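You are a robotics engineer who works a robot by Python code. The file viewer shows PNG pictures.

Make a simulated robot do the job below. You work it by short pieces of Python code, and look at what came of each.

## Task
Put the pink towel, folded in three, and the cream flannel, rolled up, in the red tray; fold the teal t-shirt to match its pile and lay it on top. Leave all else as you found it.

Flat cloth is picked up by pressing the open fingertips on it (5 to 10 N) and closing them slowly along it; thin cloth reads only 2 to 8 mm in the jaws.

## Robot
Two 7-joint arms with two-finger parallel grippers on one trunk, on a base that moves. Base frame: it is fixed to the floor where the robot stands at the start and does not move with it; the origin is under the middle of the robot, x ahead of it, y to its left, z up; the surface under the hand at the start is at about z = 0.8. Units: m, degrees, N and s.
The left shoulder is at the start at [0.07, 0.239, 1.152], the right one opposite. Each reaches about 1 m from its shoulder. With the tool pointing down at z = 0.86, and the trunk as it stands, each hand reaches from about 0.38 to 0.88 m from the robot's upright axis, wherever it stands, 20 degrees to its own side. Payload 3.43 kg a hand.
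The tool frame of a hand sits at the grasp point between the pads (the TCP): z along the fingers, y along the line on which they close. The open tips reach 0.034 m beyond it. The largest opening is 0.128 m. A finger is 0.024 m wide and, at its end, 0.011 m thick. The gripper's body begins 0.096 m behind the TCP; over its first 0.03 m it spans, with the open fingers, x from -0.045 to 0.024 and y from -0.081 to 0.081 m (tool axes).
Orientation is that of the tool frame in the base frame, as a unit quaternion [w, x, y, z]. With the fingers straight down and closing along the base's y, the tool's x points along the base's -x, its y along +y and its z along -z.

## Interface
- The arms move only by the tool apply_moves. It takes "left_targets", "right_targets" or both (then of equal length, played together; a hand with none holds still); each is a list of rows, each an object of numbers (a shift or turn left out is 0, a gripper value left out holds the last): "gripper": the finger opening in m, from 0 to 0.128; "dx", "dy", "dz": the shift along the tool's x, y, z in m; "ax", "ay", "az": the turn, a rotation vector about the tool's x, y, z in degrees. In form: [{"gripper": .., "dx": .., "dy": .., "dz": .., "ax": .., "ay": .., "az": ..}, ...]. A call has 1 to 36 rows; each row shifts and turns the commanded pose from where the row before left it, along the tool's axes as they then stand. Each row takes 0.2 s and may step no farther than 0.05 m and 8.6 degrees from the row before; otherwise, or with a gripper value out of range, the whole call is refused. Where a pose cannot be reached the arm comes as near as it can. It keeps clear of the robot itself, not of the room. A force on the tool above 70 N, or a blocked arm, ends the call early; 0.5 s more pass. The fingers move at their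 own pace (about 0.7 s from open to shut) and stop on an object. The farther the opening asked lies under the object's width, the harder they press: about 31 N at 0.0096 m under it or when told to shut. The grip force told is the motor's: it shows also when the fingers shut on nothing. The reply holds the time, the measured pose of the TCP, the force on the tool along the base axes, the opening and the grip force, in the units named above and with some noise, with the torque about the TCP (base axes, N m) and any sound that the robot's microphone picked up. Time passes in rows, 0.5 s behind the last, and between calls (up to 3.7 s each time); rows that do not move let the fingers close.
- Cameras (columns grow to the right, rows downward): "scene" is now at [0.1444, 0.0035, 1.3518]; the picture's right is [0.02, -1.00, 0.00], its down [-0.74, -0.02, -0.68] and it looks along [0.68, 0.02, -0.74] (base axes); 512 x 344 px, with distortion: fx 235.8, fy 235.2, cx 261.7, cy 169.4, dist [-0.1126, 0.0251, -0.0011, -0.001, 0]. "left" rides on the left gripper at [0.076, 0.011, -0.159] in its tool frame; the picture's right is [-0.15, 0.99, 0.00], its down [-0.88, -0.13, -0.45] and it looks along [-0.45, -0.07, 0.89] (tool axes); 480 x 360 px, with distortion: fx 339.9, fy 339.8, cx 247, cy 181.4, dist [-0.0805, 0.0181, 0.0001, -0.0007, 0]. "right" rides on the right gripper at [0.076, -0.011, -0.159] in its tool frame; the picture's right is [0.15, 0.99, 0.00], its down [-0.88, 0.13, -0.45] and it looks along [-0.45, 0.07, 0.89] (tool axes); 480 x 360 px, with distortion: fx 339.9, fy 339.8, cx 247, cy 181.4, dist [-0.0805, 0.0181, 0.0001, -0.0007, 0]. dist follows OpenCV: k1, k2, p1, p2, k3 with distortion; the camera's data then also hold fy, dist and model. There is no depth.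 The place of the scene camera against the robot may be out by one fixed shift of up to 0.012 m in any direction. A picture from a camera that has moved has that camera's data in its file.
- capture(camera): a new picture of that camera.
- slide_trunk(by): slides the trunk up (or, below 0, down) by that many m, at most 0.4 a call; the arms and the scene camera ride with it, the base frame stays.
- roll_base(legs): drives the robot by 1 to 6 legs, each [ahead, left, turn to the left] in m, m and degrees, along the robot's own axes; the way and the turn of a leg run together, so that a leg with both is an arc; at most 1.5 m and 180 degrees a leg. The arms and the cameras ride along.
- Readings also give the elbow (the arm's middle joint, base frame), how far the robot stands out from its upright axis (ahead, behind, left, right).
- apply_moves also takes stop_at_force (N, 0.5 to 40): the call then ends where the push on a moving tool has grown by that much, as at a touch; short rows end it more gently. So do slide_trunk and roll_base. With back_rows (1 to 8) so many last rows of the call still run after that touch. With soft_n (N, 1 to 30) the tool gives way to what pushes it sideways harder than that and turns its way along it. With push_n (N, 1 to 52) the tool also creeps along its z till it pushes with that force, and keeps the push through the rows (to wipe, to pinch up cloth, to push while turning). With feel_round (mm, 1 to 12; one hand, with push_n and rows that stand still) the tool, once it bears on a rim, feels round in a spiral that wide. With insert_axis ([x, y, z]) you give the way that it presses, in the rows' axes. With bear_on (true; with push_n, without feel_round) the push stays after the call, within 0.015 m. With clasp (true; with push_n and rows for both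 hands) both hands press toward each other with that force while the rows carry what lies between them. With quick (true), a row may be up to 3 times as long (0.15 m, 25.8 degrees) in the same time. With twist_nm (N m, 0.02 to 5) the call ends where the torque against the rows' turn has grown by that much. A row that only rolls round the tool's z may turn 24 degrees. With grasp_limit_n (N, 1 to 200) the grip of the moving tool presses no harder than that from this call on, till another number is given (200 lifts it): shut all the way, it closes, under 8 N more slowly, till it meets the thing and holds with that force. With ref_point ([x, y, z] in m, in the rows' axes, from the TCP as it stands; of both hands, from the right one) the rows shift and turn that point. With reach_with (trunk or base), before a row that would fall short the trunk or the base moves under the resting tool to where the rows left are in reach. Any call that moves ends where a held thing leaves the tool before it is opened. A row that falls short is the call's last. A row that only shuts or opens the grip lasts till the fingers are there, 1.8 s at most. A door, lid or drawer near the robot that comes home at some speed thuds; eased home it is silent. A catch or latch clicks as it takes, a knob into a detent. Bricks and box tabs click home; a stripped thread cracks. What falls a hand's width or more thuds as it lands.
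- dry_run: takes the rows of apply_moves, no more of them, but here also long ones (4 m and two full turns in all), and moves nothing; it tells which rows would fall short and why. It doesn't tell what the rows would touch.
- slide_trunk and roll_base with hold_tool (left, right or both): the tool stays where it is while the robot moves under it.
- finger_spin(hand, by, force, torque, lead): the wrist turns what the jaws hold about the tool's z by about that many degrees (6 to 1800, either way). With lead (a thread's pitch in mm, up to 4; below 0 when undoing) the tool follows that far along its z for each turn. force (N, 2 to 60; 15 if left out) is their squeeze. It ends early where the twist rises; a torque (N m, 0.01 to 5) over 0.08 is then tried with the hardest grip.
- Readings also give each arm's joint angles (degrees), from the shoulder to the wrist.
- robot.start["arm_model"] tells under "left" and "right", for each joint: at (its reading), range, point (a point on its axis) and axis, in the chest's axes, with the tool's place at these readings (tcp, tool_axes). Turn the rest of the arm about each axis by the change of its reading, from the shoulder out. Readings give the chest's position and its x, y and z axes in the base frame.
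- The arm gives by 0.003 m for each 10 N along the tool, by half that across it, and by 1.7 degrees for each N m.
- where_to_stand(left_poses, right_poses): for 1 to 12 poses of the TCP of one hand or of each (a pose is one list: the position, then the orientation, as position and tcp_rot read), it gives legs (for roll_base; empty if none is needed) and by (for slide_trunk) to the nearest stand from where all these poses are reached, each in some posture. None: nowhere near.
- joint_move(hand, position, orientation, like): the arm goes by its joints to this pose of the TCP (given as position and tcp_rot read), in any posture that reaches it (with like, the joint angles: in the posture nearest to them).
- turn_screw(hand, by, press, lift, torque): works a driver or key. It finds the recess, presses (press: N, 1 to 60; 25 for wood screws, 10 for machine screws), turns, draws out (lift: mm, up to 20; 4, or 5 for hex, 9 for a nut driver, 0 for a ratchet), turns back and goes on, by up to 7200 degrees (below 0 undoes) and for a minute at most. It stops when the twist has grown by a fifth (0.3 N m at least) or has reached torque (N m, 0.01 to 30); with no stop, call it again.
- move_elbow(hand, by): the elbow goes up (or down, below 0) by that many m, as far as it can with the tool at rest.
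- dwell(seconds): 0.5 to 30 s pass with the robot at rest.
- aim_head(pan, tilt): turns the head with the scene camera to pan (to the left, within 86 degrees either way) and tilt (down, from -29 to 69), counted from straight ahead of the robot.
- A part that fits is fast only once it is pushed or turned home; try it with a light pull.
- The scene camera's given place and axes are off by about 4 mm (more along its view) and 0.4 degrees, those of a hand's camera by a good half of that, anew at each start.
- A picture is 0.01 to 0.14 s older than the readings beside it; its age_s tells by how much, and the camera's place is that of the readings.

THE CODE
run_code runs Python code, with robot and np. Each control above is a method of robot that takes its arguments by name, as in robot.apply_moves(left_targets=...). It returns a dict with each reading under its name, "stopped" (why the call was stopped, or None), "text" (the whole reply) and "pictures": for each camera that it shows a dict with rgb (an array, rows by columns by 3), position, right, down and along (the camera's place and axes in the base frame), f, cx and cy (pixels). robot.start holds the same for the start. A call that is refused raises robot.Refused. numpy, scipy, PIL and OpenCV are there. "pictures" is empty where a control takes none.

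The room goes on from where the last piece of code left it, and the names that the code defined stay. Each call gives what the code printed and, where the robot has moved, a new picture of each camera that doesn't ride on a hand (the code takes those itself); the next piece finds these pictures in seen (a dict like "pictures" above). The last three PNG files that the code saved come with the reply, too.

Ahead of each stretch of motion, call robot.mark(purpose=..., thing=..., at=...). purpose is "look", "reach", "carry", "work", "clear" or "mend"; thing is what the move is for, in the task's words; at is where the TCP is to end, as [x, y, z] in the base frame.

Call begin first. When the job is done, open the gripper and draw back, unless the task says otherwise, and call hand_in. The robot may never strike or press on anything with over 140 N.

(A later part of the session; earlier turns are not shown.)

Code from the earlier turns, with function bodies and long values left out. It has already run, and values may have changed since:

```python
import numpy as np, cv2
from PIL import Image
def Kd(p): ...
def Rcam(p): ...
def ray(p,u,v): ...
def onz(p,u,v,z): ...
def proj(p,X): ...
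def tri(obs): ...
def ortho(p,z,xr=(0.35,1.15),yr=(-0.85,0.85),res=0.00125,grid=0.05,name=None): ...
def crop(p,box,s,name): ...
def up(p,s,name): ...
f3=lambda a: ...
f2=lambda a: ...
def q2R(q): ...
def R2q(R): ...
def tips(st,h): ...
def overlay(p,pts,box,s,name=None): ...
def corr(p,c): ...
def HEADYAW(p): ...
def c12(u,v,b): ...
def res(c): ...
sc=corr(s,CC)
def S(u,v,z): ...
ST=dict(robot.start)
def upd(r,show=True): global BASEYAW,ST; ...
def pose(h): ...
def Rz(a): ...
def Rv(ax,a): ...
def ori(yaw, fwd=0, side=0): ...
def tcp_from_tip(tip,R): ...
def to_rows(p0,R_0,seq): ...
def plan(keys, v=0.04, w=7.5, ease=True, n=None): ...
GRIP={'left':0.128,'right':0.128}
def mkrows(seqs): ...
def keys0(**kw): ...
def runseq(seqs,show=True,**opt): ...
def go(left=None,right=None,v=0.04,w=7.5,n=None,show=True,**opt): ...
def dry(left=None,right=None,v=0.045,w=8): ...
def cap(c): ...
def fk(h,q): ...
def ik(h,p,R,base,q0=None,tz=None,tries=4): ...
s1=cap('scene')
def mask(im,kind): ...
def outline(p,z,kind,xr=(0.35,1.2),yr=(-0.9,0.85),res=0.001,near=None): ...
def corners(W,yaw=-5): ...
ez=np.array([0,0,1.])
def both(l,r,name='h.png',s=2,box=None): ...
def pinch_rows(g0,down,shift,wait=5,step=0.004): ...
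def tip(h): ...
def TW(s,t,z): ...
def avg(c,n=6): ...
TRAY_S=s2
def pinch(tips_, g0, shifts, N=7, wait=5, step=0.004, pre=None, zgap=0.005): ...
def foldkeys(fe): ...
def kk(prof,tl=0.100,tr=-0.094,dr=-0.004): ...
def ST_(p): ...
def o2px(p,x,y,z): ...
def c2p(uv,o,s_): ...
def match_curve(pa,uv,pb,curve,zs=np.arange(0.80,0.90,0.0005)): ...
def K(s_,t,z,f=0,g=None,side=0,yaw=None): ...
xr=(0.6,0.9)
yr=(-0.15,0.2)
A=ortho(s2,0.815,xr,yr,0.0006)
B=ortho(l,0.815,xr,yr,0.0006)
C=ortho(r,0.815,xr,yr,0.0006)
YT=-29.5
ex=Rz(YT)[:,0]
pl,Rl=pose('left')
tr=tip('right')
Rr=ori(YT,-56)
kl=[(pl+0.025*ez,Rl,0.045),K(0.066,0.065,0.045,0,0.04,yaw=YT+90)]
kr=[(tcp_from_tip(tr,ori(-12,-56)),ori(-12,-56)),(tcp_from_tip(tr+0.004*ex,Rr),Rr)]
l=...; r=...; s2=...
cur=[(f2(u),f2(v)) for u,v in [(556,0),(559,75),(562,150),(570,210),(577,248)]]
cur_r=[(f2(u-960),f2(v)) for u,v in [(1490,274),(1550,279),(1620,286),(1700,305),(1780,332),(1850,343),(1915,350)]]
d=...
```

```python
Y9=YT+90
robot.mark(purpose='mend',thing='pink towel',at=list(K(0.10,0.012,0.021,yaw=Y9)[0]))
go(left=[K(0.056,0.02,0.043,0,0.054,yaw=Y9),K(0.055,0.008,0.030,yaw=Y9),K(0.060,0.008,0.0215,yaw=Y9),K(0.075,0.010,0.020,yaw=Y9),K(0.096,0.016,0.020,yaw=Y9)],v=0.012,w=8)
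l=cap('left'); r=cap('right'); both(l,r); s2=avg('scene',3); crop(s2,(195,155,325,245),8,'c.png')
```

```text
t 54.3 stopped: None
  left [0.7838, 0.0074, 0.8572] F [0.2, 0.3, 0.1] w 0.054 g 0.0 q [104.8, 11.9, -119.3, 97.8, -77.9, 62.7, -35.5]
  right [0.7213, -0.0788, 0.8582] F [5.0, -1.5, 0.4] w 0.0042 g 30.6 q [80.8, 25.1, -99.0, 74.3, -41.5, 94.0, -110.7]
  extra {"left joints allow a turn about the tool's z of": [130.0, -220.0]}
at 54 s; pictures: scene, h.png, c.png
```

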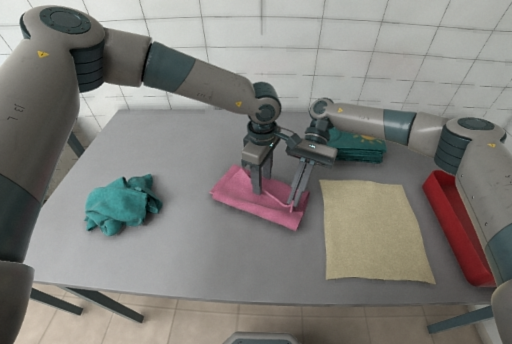

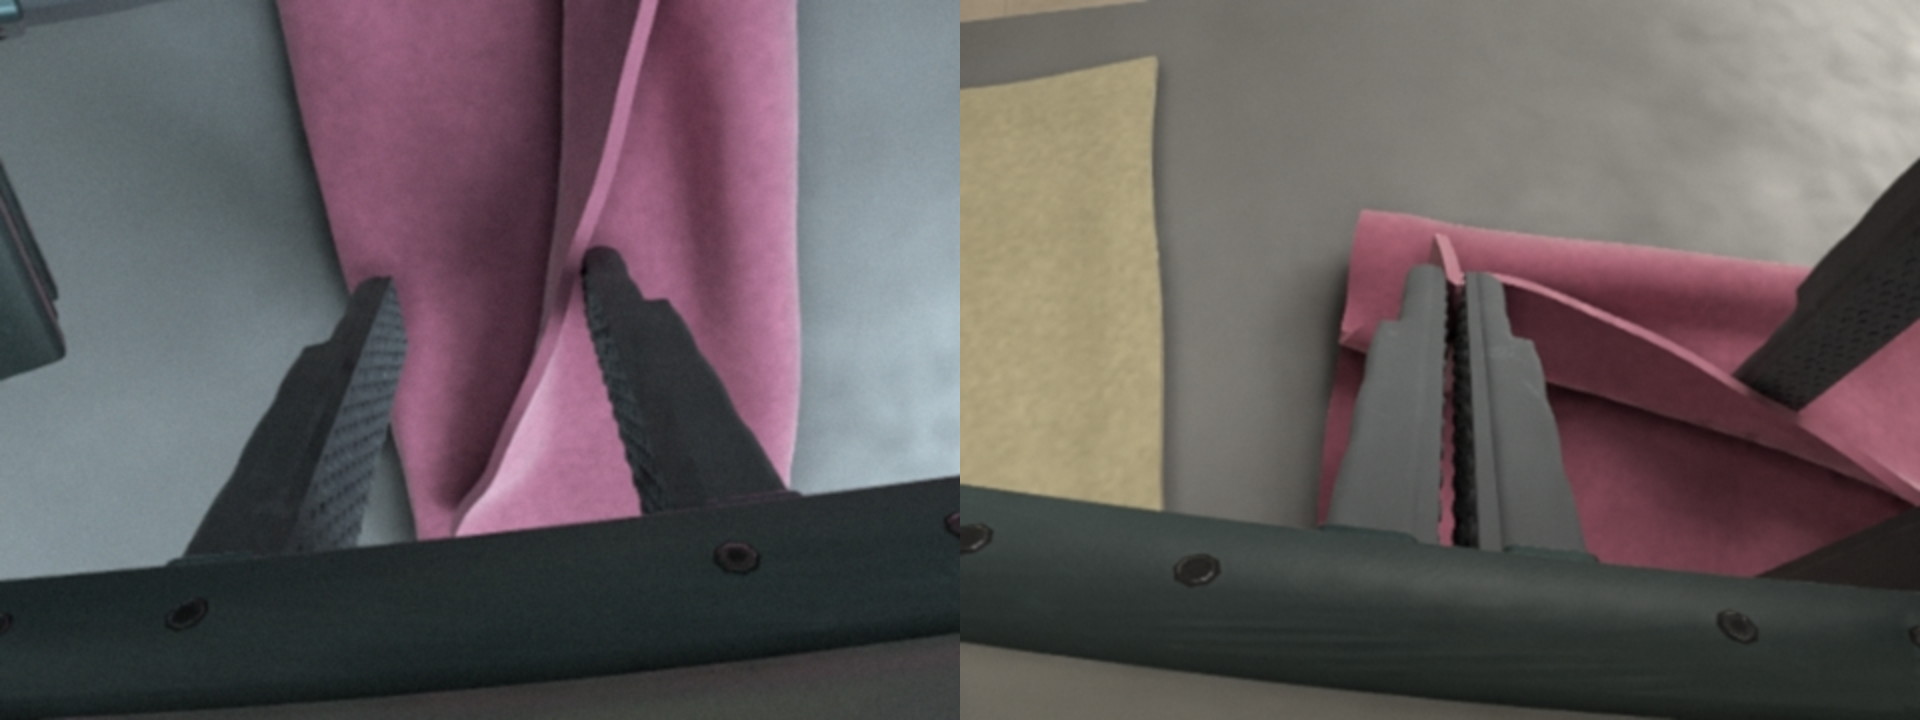

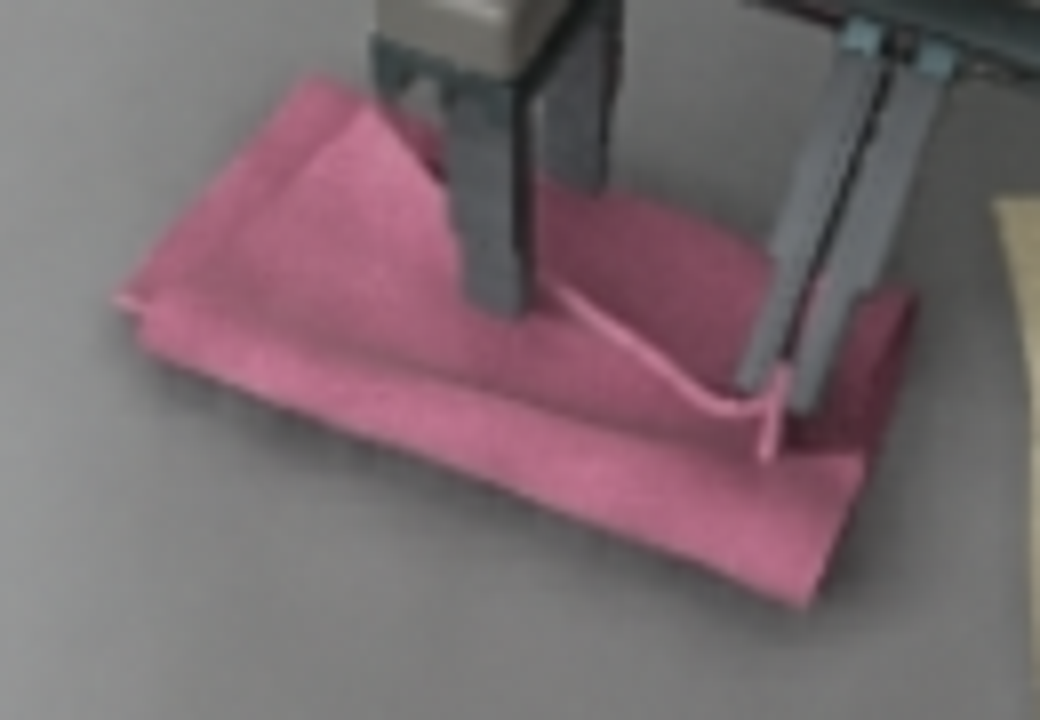

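```python
robot.mark(purpose='clear',thing='pink towel',at=list(K(0.068,-0.10,0.06)[0]))
kr=[K(0.072,-0.092,0.030,-58,0.0)]; kl=[K(0.108,0.02,0.020,yaw=Y9)]
q1=plan(keys0(left=kl,right=kr),n=3,ease=False)
kr2=[kr[0],K(0.078,-0.092,0.030,-58,0.024)]; kl2=[kl[0]+(None,),K(0.112,0.03,0.024,yaw=Y9)]
q2=plan({'left':kl2,'right':kr2},n=3,ease=False)
GRIP['right']=0.024
kr3=[kr2[1],K(0.112,-0.095,0.048,-50,0.035),K(0.10,-0.098,0.075,-22,0.05),K(0.066,-0.098,0.062,0,0.055)]
kl3=[kl2[1],K(0.105,0.06,0.055,yaw=Y9-20),K(0.085,0.09,0.068,yaw=Y9-55),K(0.066,0.10,0.062,0,0.055)]
q3=plan({'left':kl3,'right':kr3},v=0.03,w=8)
GRIP['right']=0.0
sq={h:q1[h]+q2[h]+q3[h] for h in q1}
print(robot.dry_run(**mkrows(sq))['text'],len(sq['left']))
runseq(sq)
l=cap('left'); r=cap('right'); both(l,r); s2=avg('scene',3); crop(s2,(195,155,325,245),8,'c.png')
```

```text
every row is in reach 19
t 58.8 stopped: None
  left [0.7989, 0.0968, 0.8994] F [0.2, 0.0, -0.2] w 0.054 g 0.0 q [105.0, 25.7, -113.1, 103.7, -80.5, 70.8, -130.7]
  right [0.7017, -0.0764, 0.8986] F [0.0, -0.4, 0.3] w 0.0548 g 0.1 q [104.2, 26.5, -110.1, 118.2, -85.4, 71.9, -66.6]
  extra {"left joints allow a turn about the tool's z of": [40.0, -320.0], "right joints allow a turn about the tool's z of": [240.0, -100.0]}
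at 59 s; pictures: scene, h.png, c.png
```

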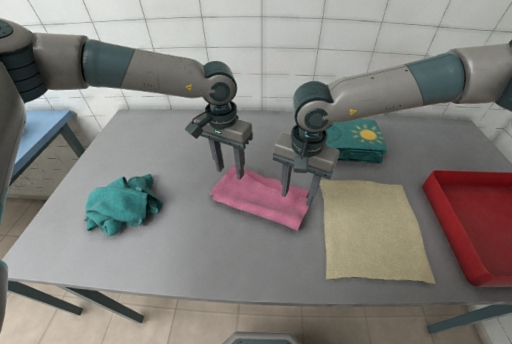

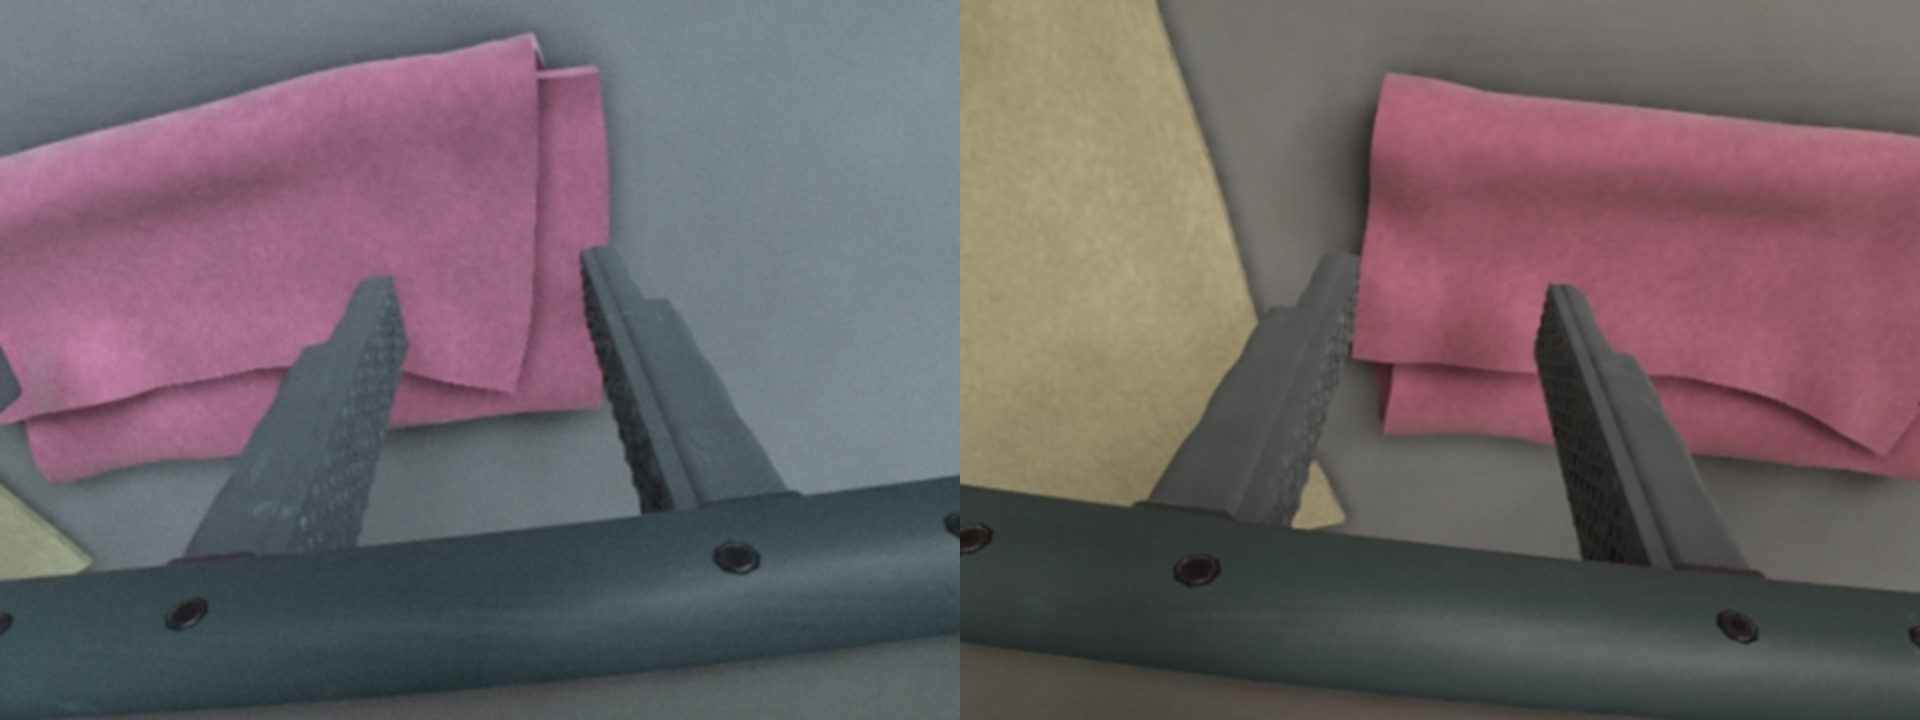

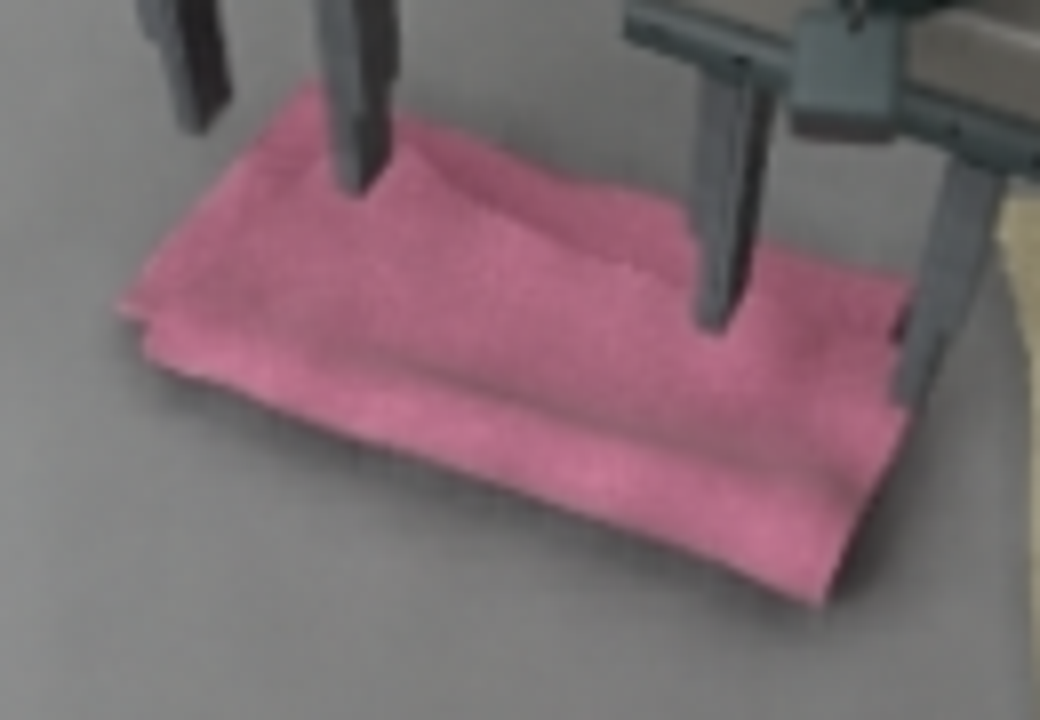

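```python
xr=(0.6,0.92);yr=(-0.17,0.2)
B=ortho(l,0.813,xr,yr,0.0006); C=ortho(r,0.813,xr,yr,0.0006)
Image.fromarray(np.hstack([B,C])).save('o3.png')
for n,uv in [('nearL',(533,35)),('innerL',(597,68)),('topL',(516,392)),('farL',(600,406)),('topmid',(290,367)),('Lside mid',(536,230)),('inner mid',(608,220))]: print(n,ST_(onz(l,f2(uv[0]),f2(uv[1]),0.813)))
for n,uv in [('nearR',(1387,73)),('topR',(1353,357)),('farR',(1386,432)),('topmid',(1680,378)),('Rside',(1368,200))]: print(n,ST_(onz(r,f2(uv[0]-960),f2(uv[1]),0.813)))
robot.mark(purpose='look',thing='red tray',at=list(pose('right')[0]))
upd(robot.aim_head(pan=-35,tilt=50),False)
s3=avg('scene',3); up(s3,3,'s.png'); ortho(s3,0.803,(0.3,1.15),(-1.0,0.0),0.001,name='o.png');
```

```text
nearL [-0.005  0.124]
innerL [0.008 0.144]
topL [0.128 0.101]
farL [0.14  0.135]
topmid [0.104 0.01 ]
Lside mid [0.061 0.117]
inner mid [0.061 0.144]
nearR [ 0.007 -0.129]
topR [ 0.116 -0.131]
farR [ 0.149 -0.114]
topmid [0.106 0.003]
Rside [ 0.051 -0.131]
at 60 s; pictures: scene, o3.png, s.png, o.png
```

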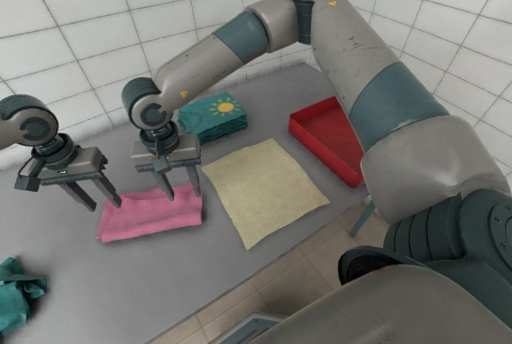

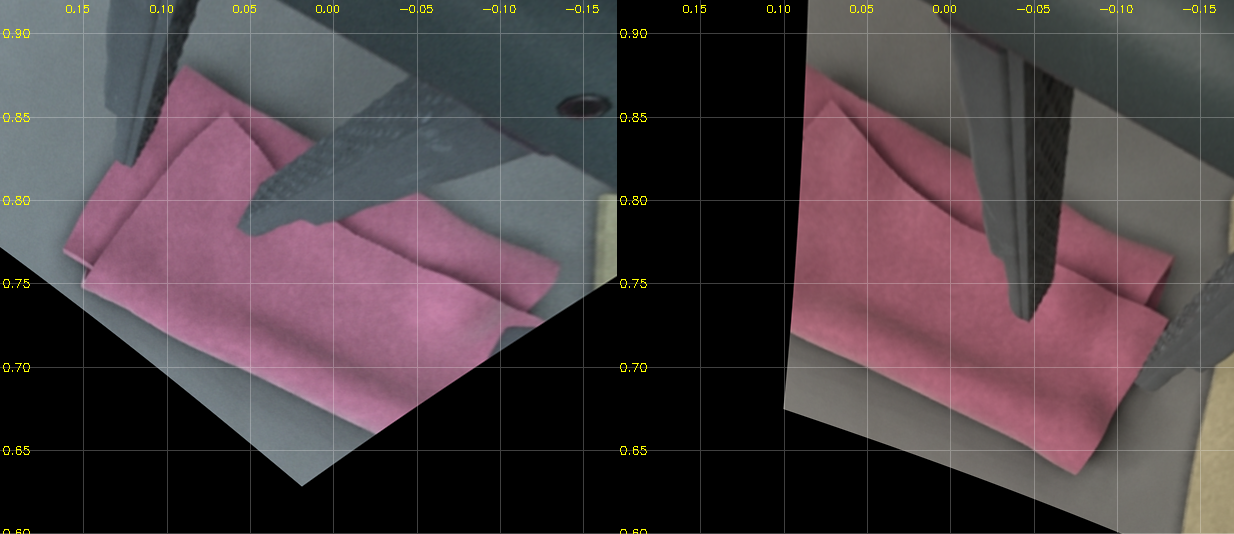

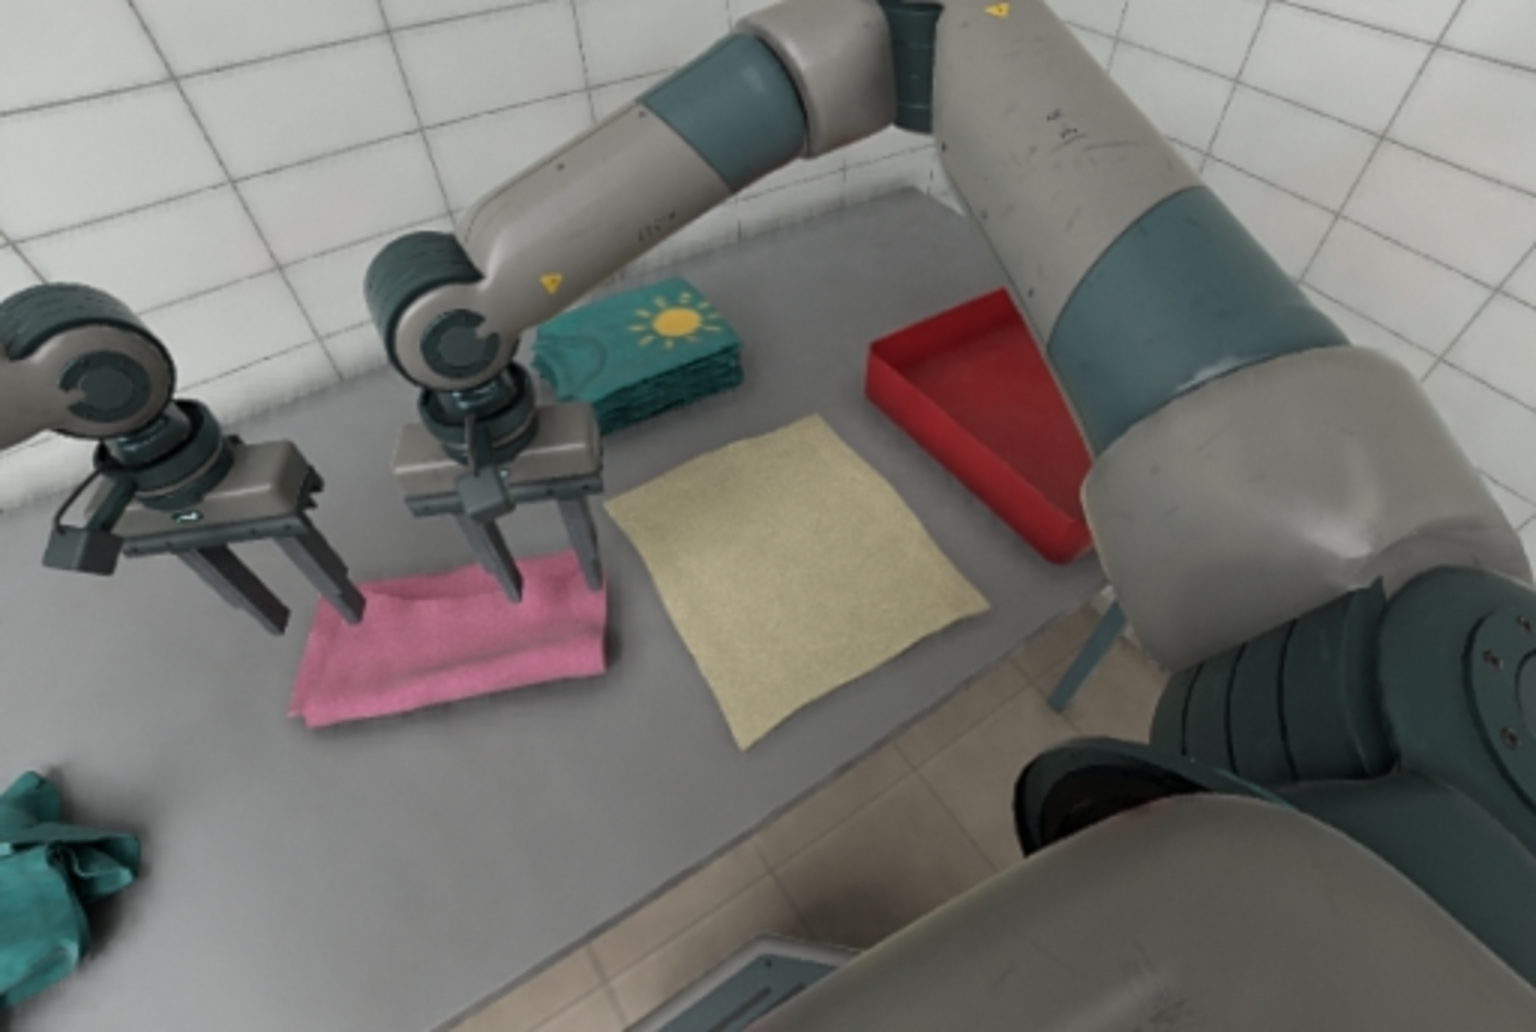

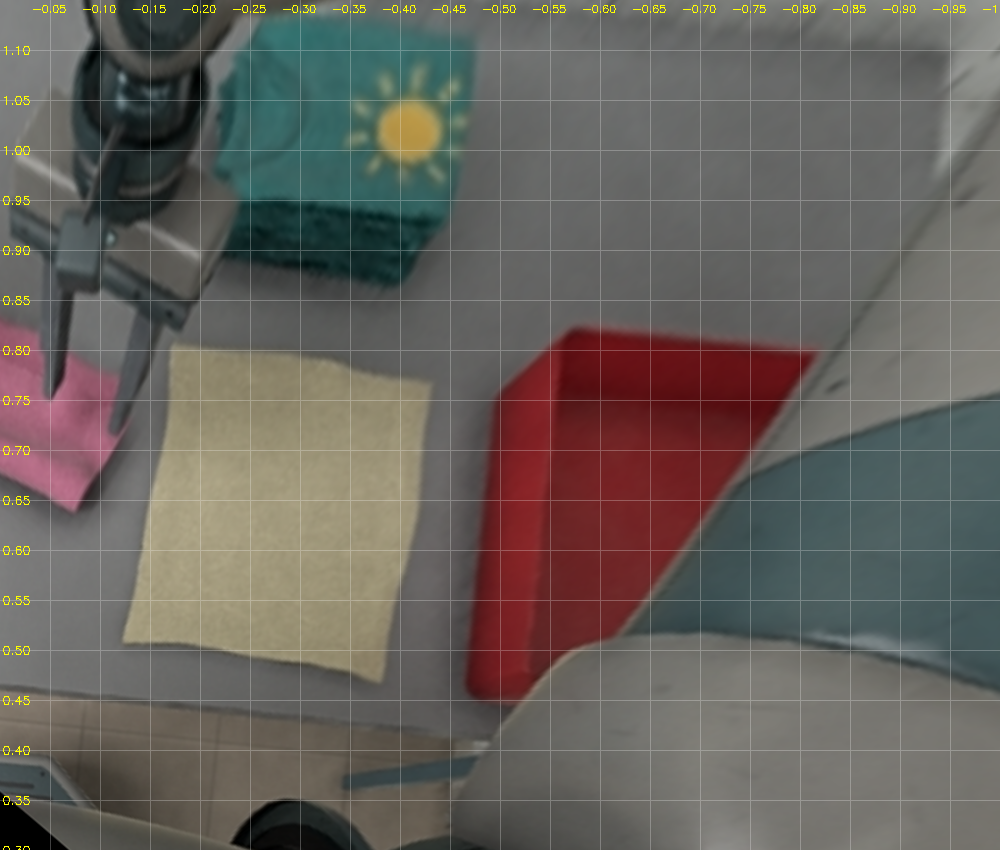

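```python
print('rim corner',tri([(s3,f3(874),f3(342)),(sc,f3(1238),f3(411)),(TRAY_S,400+162/7,130+160/7)]))
print('seen far rim to',onz(s1,511,157,0.862))
print('label left edge',[onz(sc,390+632/8,125+812/8,z) for z in(0.81,0.815,0.82)],[onz(sc,390+690/8,125+768/8,z) for z in(0.835,0.84,0.845)])
ortho(s2,0.862,(0.35,0.85),(-0.9,-0.4),0.0007,name='o.png'); crop(s2,(412,160,512,300),7,'c.png')
```

```text
rim corner (array([ 0.75106204, -0.49546752,  0.87753035]), [array([-0.7,  1.1]), array([0. , 0.5]), array([ 1.2, -1.2])])
seen far rim to [ 0.7271284  -0.83298391  0.862     ]
label left edge [array([ 0.44711072, -0.57413417,  0.81      ]), array([ 0.44433695, -0.56887834,  0.815     ]), array([ 0.44156318, -0.5636225 ,  0.82      ])] [array([ 0.44976868, -0.58018216,  0.835     ]), array([ 0.44683698, -0.57461743,  0.84      ]), array([ 0.44390529, -0.5690527 ,  0.845     ])]
at 60 s; pictures: o.png, c.png
```

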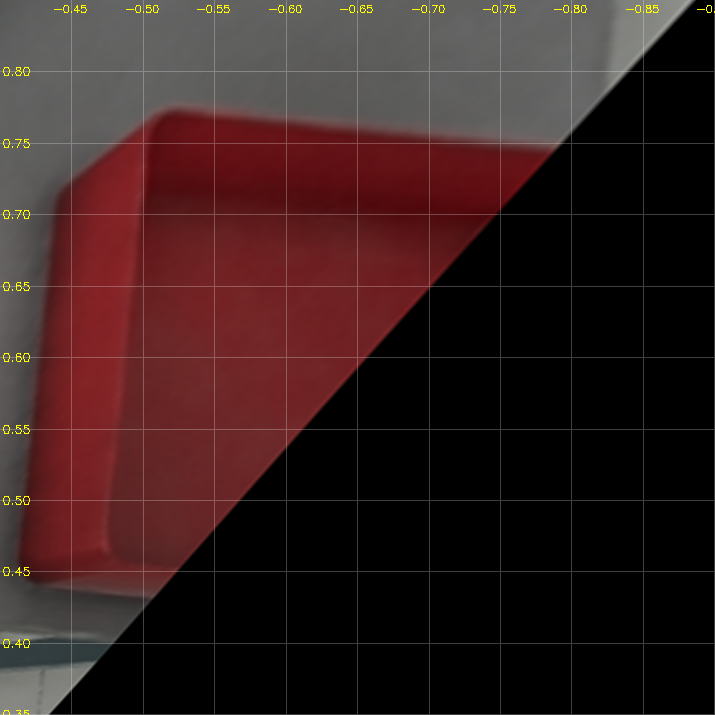

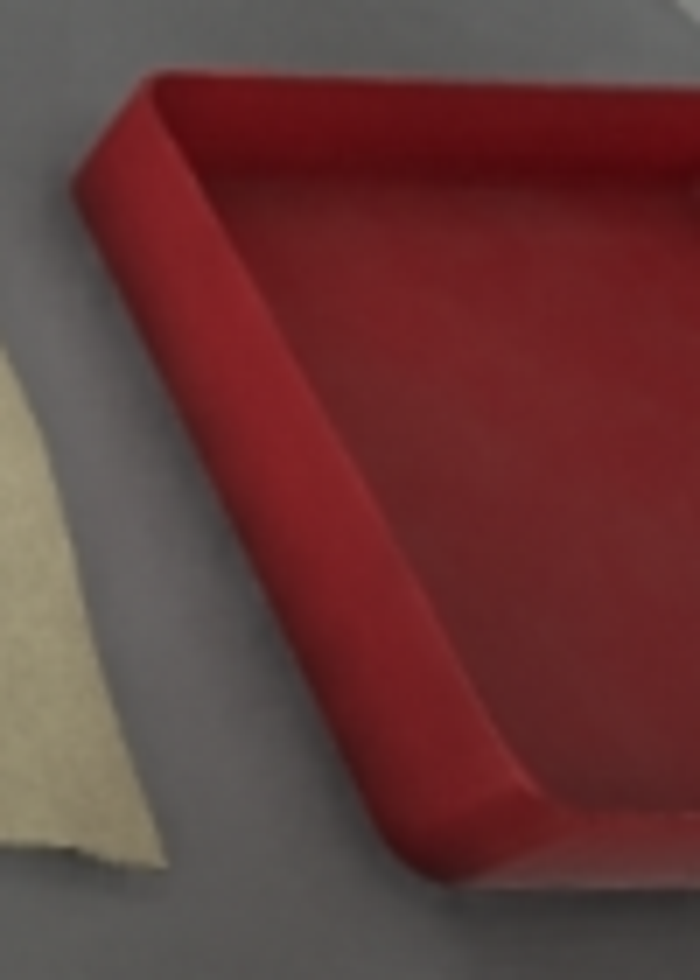

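```python
RL=ori(YT,0,-6); RR=ori(YT,0,6)
tl=TW(0.066,0.118,0.006); tr=TW(0.070,-0.108,0.006)
robot.mark(purpose='reach',thing='pink towel',at=list(tcp_from_tip(tl,RL)))
go(left=[(tcp_from_tip(tl+0.022*ez,RL),RL,0.070)],right=[(tcp_from_tip(tr+0.022*ez,RR),RR,0.062)],v=0.02,show=False)
def pinch2(spec,N=7,wait=5,n=12,zgap=0.005,dzs=None):
    # spec: {hand:(tip,R,shift)}
    seqs=plan({h:[pose(h)+(None,),(tcp_from_tip(np.array(s_[0])-zgap*s_[1][:,2],s_[1]),s_[1],None)] for h,s_ in spec.items()},v=0.012,w=5,ease=False)
    rows=mkrows(seqs)
    for h,s_ in spec.items():
        rr=rows[h+'_targets']; rr+=[dict(dz=0.0) for _ in range(wait)]; g0=GRIP[h]
        for i in range(1,n+1): rr.append(dict(gripper=float(max(0,g0*(1-i/n))),dy=float(s_[2]/n)))
        rr+=[dict(dz=0.0),dict(dz=0.0)]
        GRIP[h]=0.0
    return upd(robot.apply_moves(**rows,push_n=N))
pinch2({'left':(tl,RL,-0.027),'right':(tr,RR,0.023)},N=7)
l=cap('left'); r=cap('right'); both(l,r); s2=avg('scene',3); crop(s2,(80,150,220,260),8,'c.png')
```

```text
t 66.0 stopped: None
  left [0.7976, 0.0918, 0.8415] F [0.9, 2.2, 6.7] w 0.0116 g 29.9 q [97.7, 27.3, -112.5, 101.3, -82.4, 65.5, -134.2]
  right [0.7107, -0.071, 0.8429] F [-0.8, -1.5, 7.6] w 0.0084 g 26.4 q [98.0, 28.3, -112.1, 118.2, -95.4, 64.7, -65.2]
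  extra {'left_mean force': [1.23, 1.88, 7.14], 'right_mean force': [-0.74, -1.26, 7.7], "left joints allow a turn about the tool's z of": [30.0, -320.0], "right joints allow a turn about the tool's z of": [240.0, -100.0]}
at 66 s; pictures: scene, h.png, c.png
```

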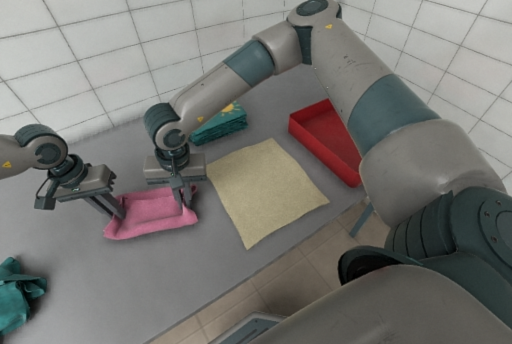

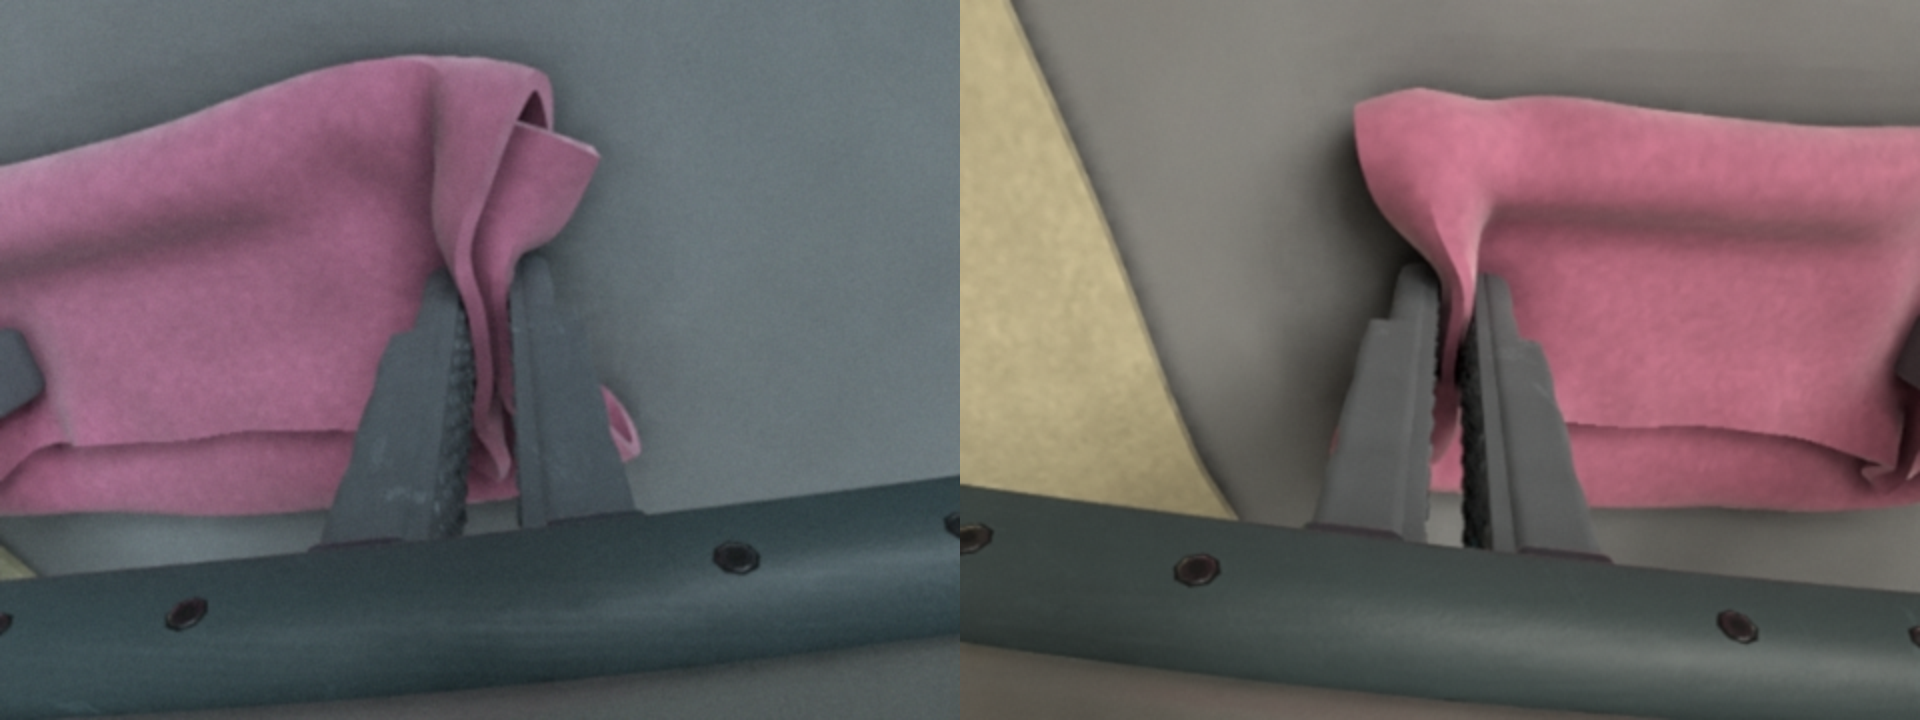

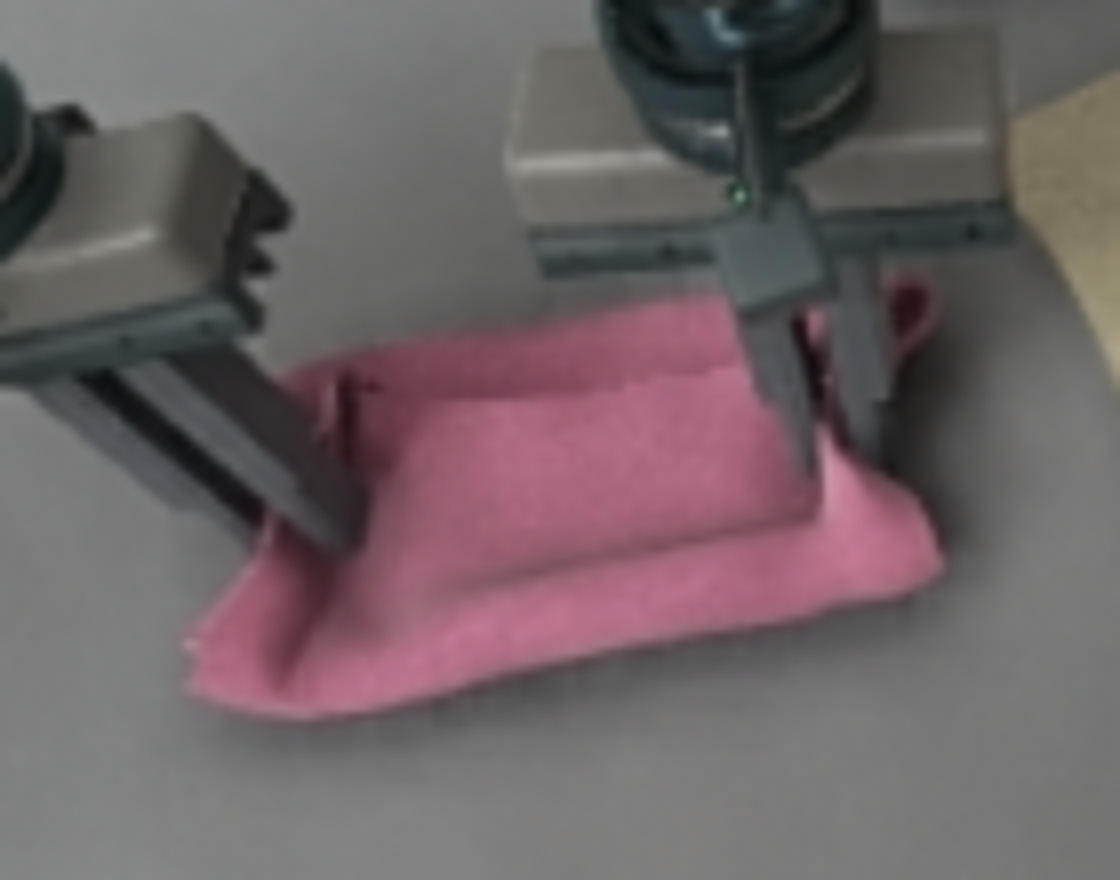

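```python
class Pair:
    def __init__(s,yaw):
        s.m=(tip('left')+tip('right'))/2; s.yaw=yaw
        s.rel={h:(Rz(yaw).T@(pose(h)[0]-s.m),Rz(yaw).T@pose(h)[1]) for h in('left','right')}
    def keys(s,lst):
        out={'left':[],'right':[]}
        for e in lst:
            m,yaw=e[0],e[1]; sp=e[2] if len(e)>2 else 0
            for h,sg in(('left',1),('right',-1)):
                out[h].append((np.array(m)+Rz(yaw)@(s.rel[h][0]+[0,sg*sp,0]),Rz(yaw)@s.rel[h][1]))
        return out
pr=Pair(YT); m=pr.m
k=pr.keys([(m+[0,0,0.04],YT),(m+[0.005,-0.02,0.11],YT+12),([0.77,-0.05,0.975],-5)])
d=dry(**k)
robot.mark(purpose='carry',thing='pink towel',at=[0.66,-0.56,0.86])
go(**k,v=0.025,w=5)
l=cap('left'); r=cap('right'); both(l,r); s2=avg('scene',3); crop(s2,(60,90,260,250),6,'c.png')
```

```text
5 rows: every row is in reach
t 68.7 stopped: None
  left [0.7753, 0.04, 1.006] F [0.2, 0.3, -0.1] w 0.0104 g 26.2 q [112.6, 23.2, -106.3, 103.5, -69.8, 73.1, -105.0]
  right [0.7635, -0.1419, 1.0076] F [0.4, 0.6, -0.4] w 0.0076 g 24.6 q [109.4, 36.5, -102.1, 107.6, -73.2, 79.3, -111.2]
  extra {"left joints allow a turn about the tool's z of": [70.0, -300.0], "right joints allow a turn about the tool's z of": [300.0, -60.0]}
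at 69 s; pictures: scene, h.png, c.png
```

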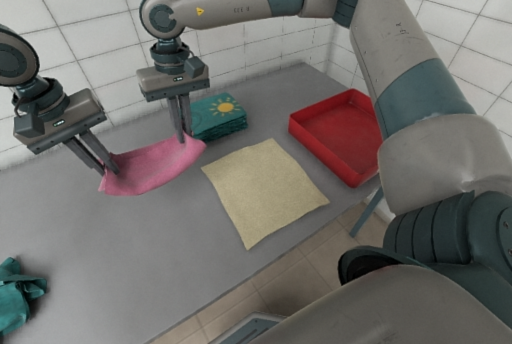

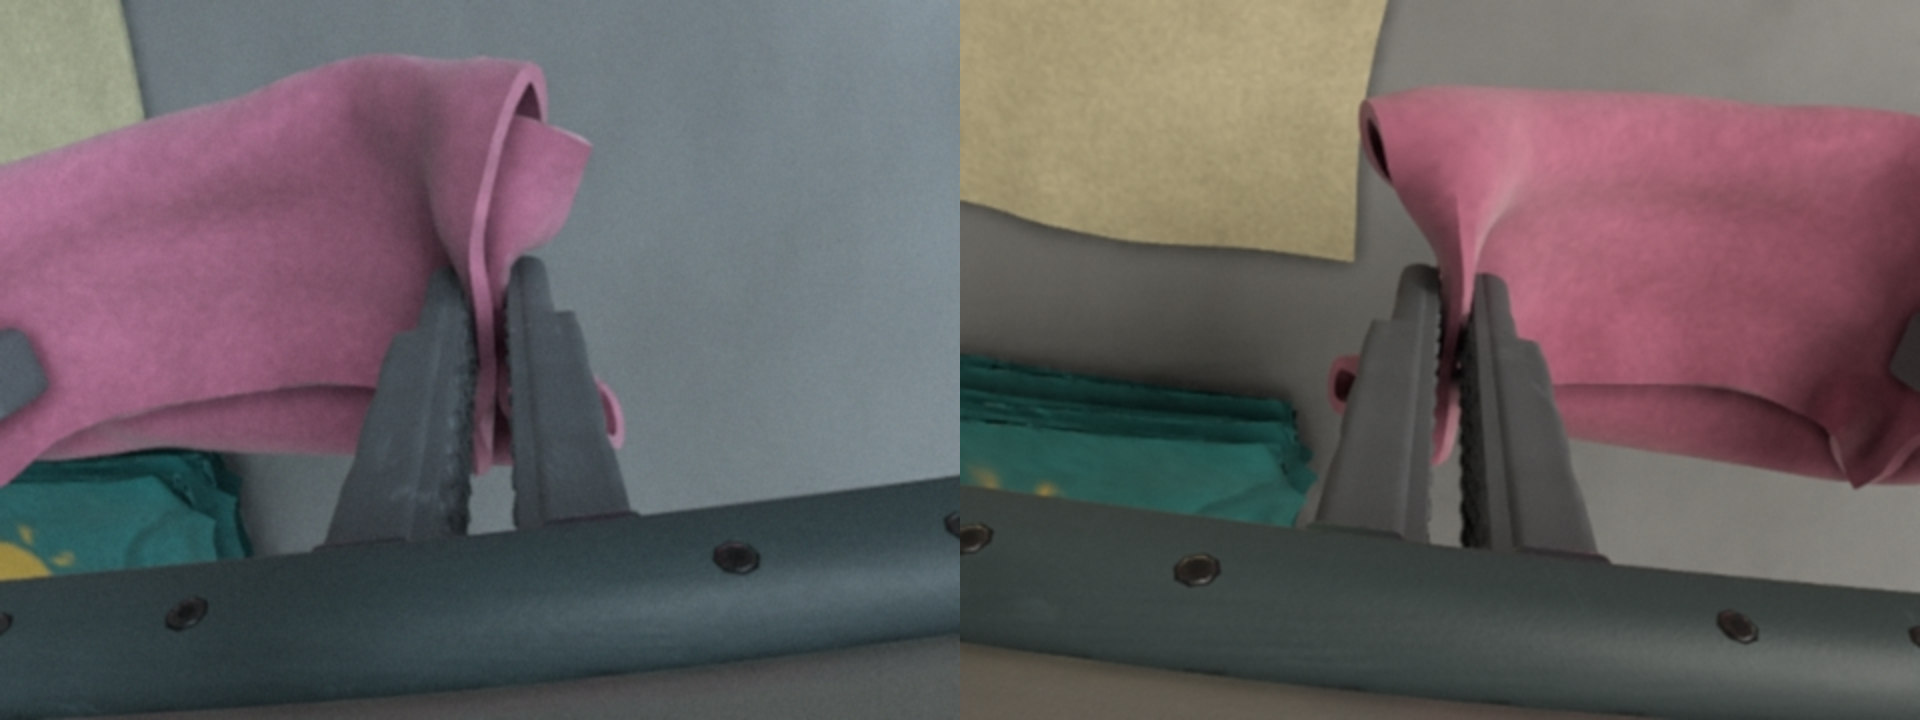

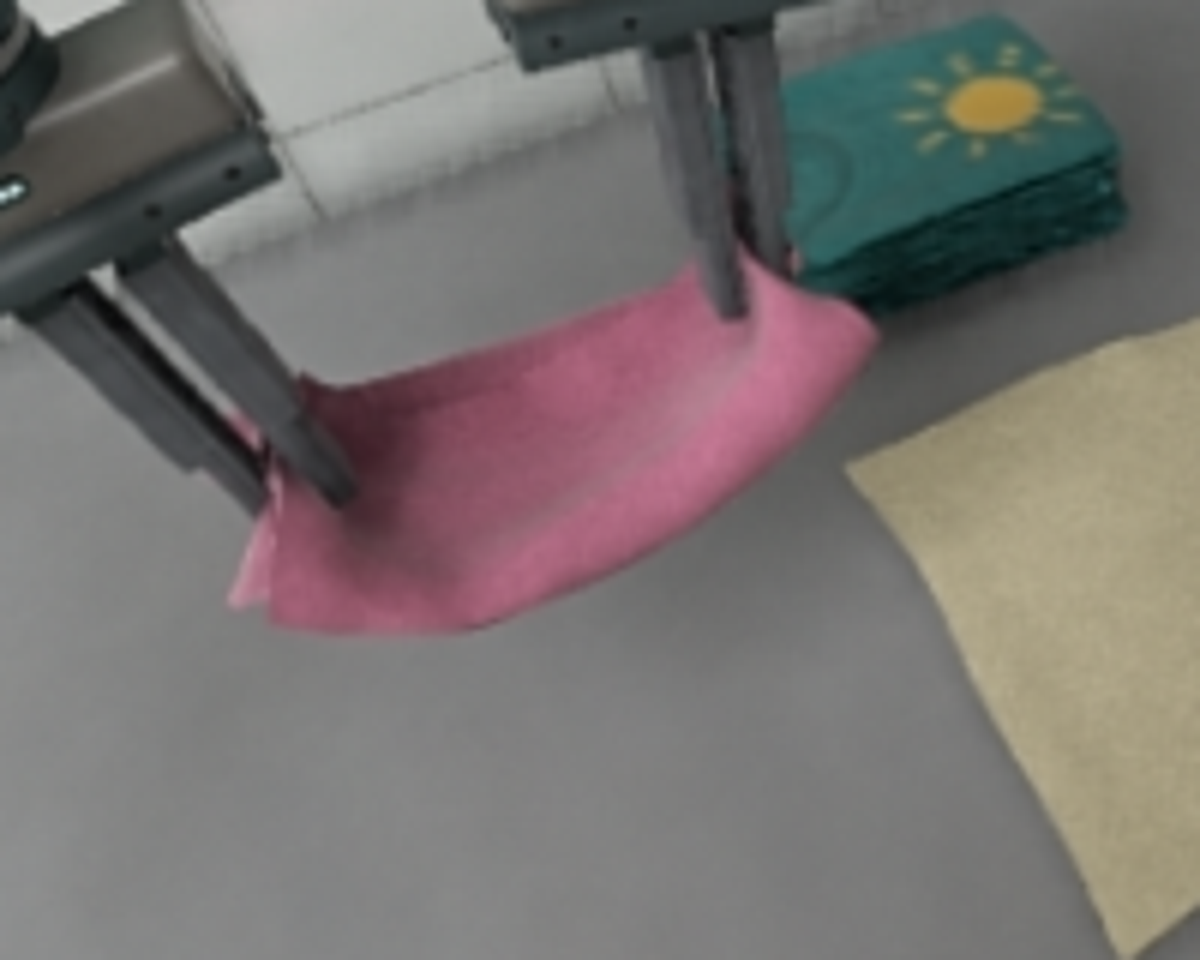

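```python
crop(s2,(275,75,405,200),8,'c.png')
print([np.round(onz(s2,u,v,0.875),3) for u,v in[(291,114),(352.5,89),(356,171)]])
def leg_to(x,y,h):
    bx,by,bh=ST['robot x, y, heading']; dth=np.radians(h-bh); d=Rz(bh)[:2,:2].T@np.array([x-bx,y-by])
    return d,np.degrees(dth)
print(leg_to(0.10,-0.27,-24))
```

```text
[array([ 0.754, -0.503,  0.875]), array([ 0.719, -0.806,  0.875]), array([ 0.465, -0.464,  0.875])]
(array([-0.08234225, -0.32383594]), np.float64(-19.3))
at 69 s; pictures: c.png
```

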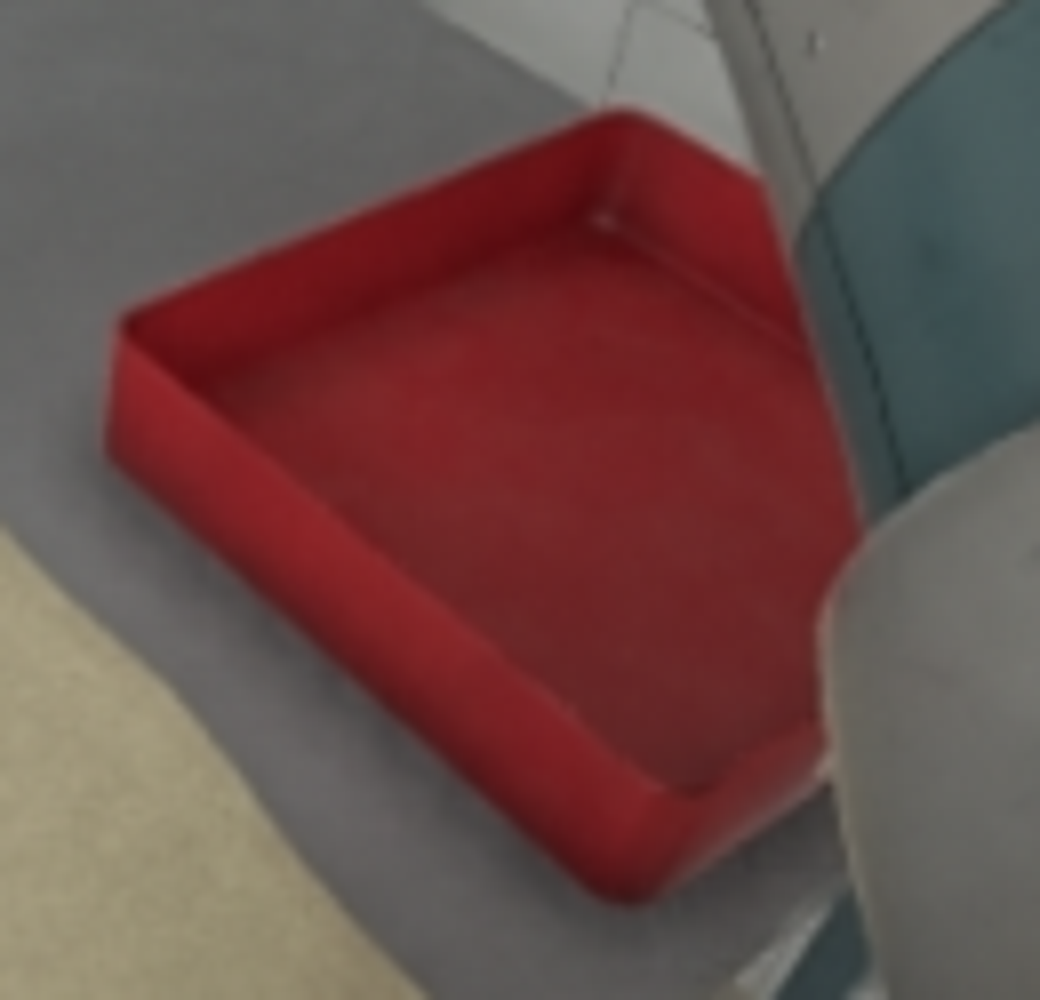

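```python
def leg_to(x,y,h):
    bx,by,bh=ST['robot x, y, heading']; a=h-bh; d=Rz(bh+a/2)[:2,:2].T@np.array([x-bx,y-by])/np.sinc(a/360)
    return [float(d[0]),float(d[1]),float(a)]
robot.mark(purpose='carry',thing='pink towel',at=[0.66,-0.56,0.86])
upd(robot.roll_base(legs=[leg_to(0.10,-0.28,-22)]))
print(ST['robot x, y, heading'],ST['right_elbow'])
s2=avg('scene',3); up(s2,3,'s.png'); l=cap('left'); r=cap('right'); both(l,r)
```

```text
t 71.4 stopped: None
  left [0.6372, -0.4582, 1.0057] F [0.2, -0.3, -0.1] w 0.0104 g 25.2 q [112.5, 23.4, -106.3, 103.8, -69.9, 72.8, -104.9]
  right [0.5728, -0.6293, 1.0074] F [0.9, 0.2, -0.3] w 0.0072 g 23.4 q [109.4, 36.5, -102.1, 107.6, -73.2, 79.4, -111.2]
[0.0957, -0.2809, -21.7] [0.306, -0.872, 1.265]
at 72 s; pictures: scene, s.png, h.png
```

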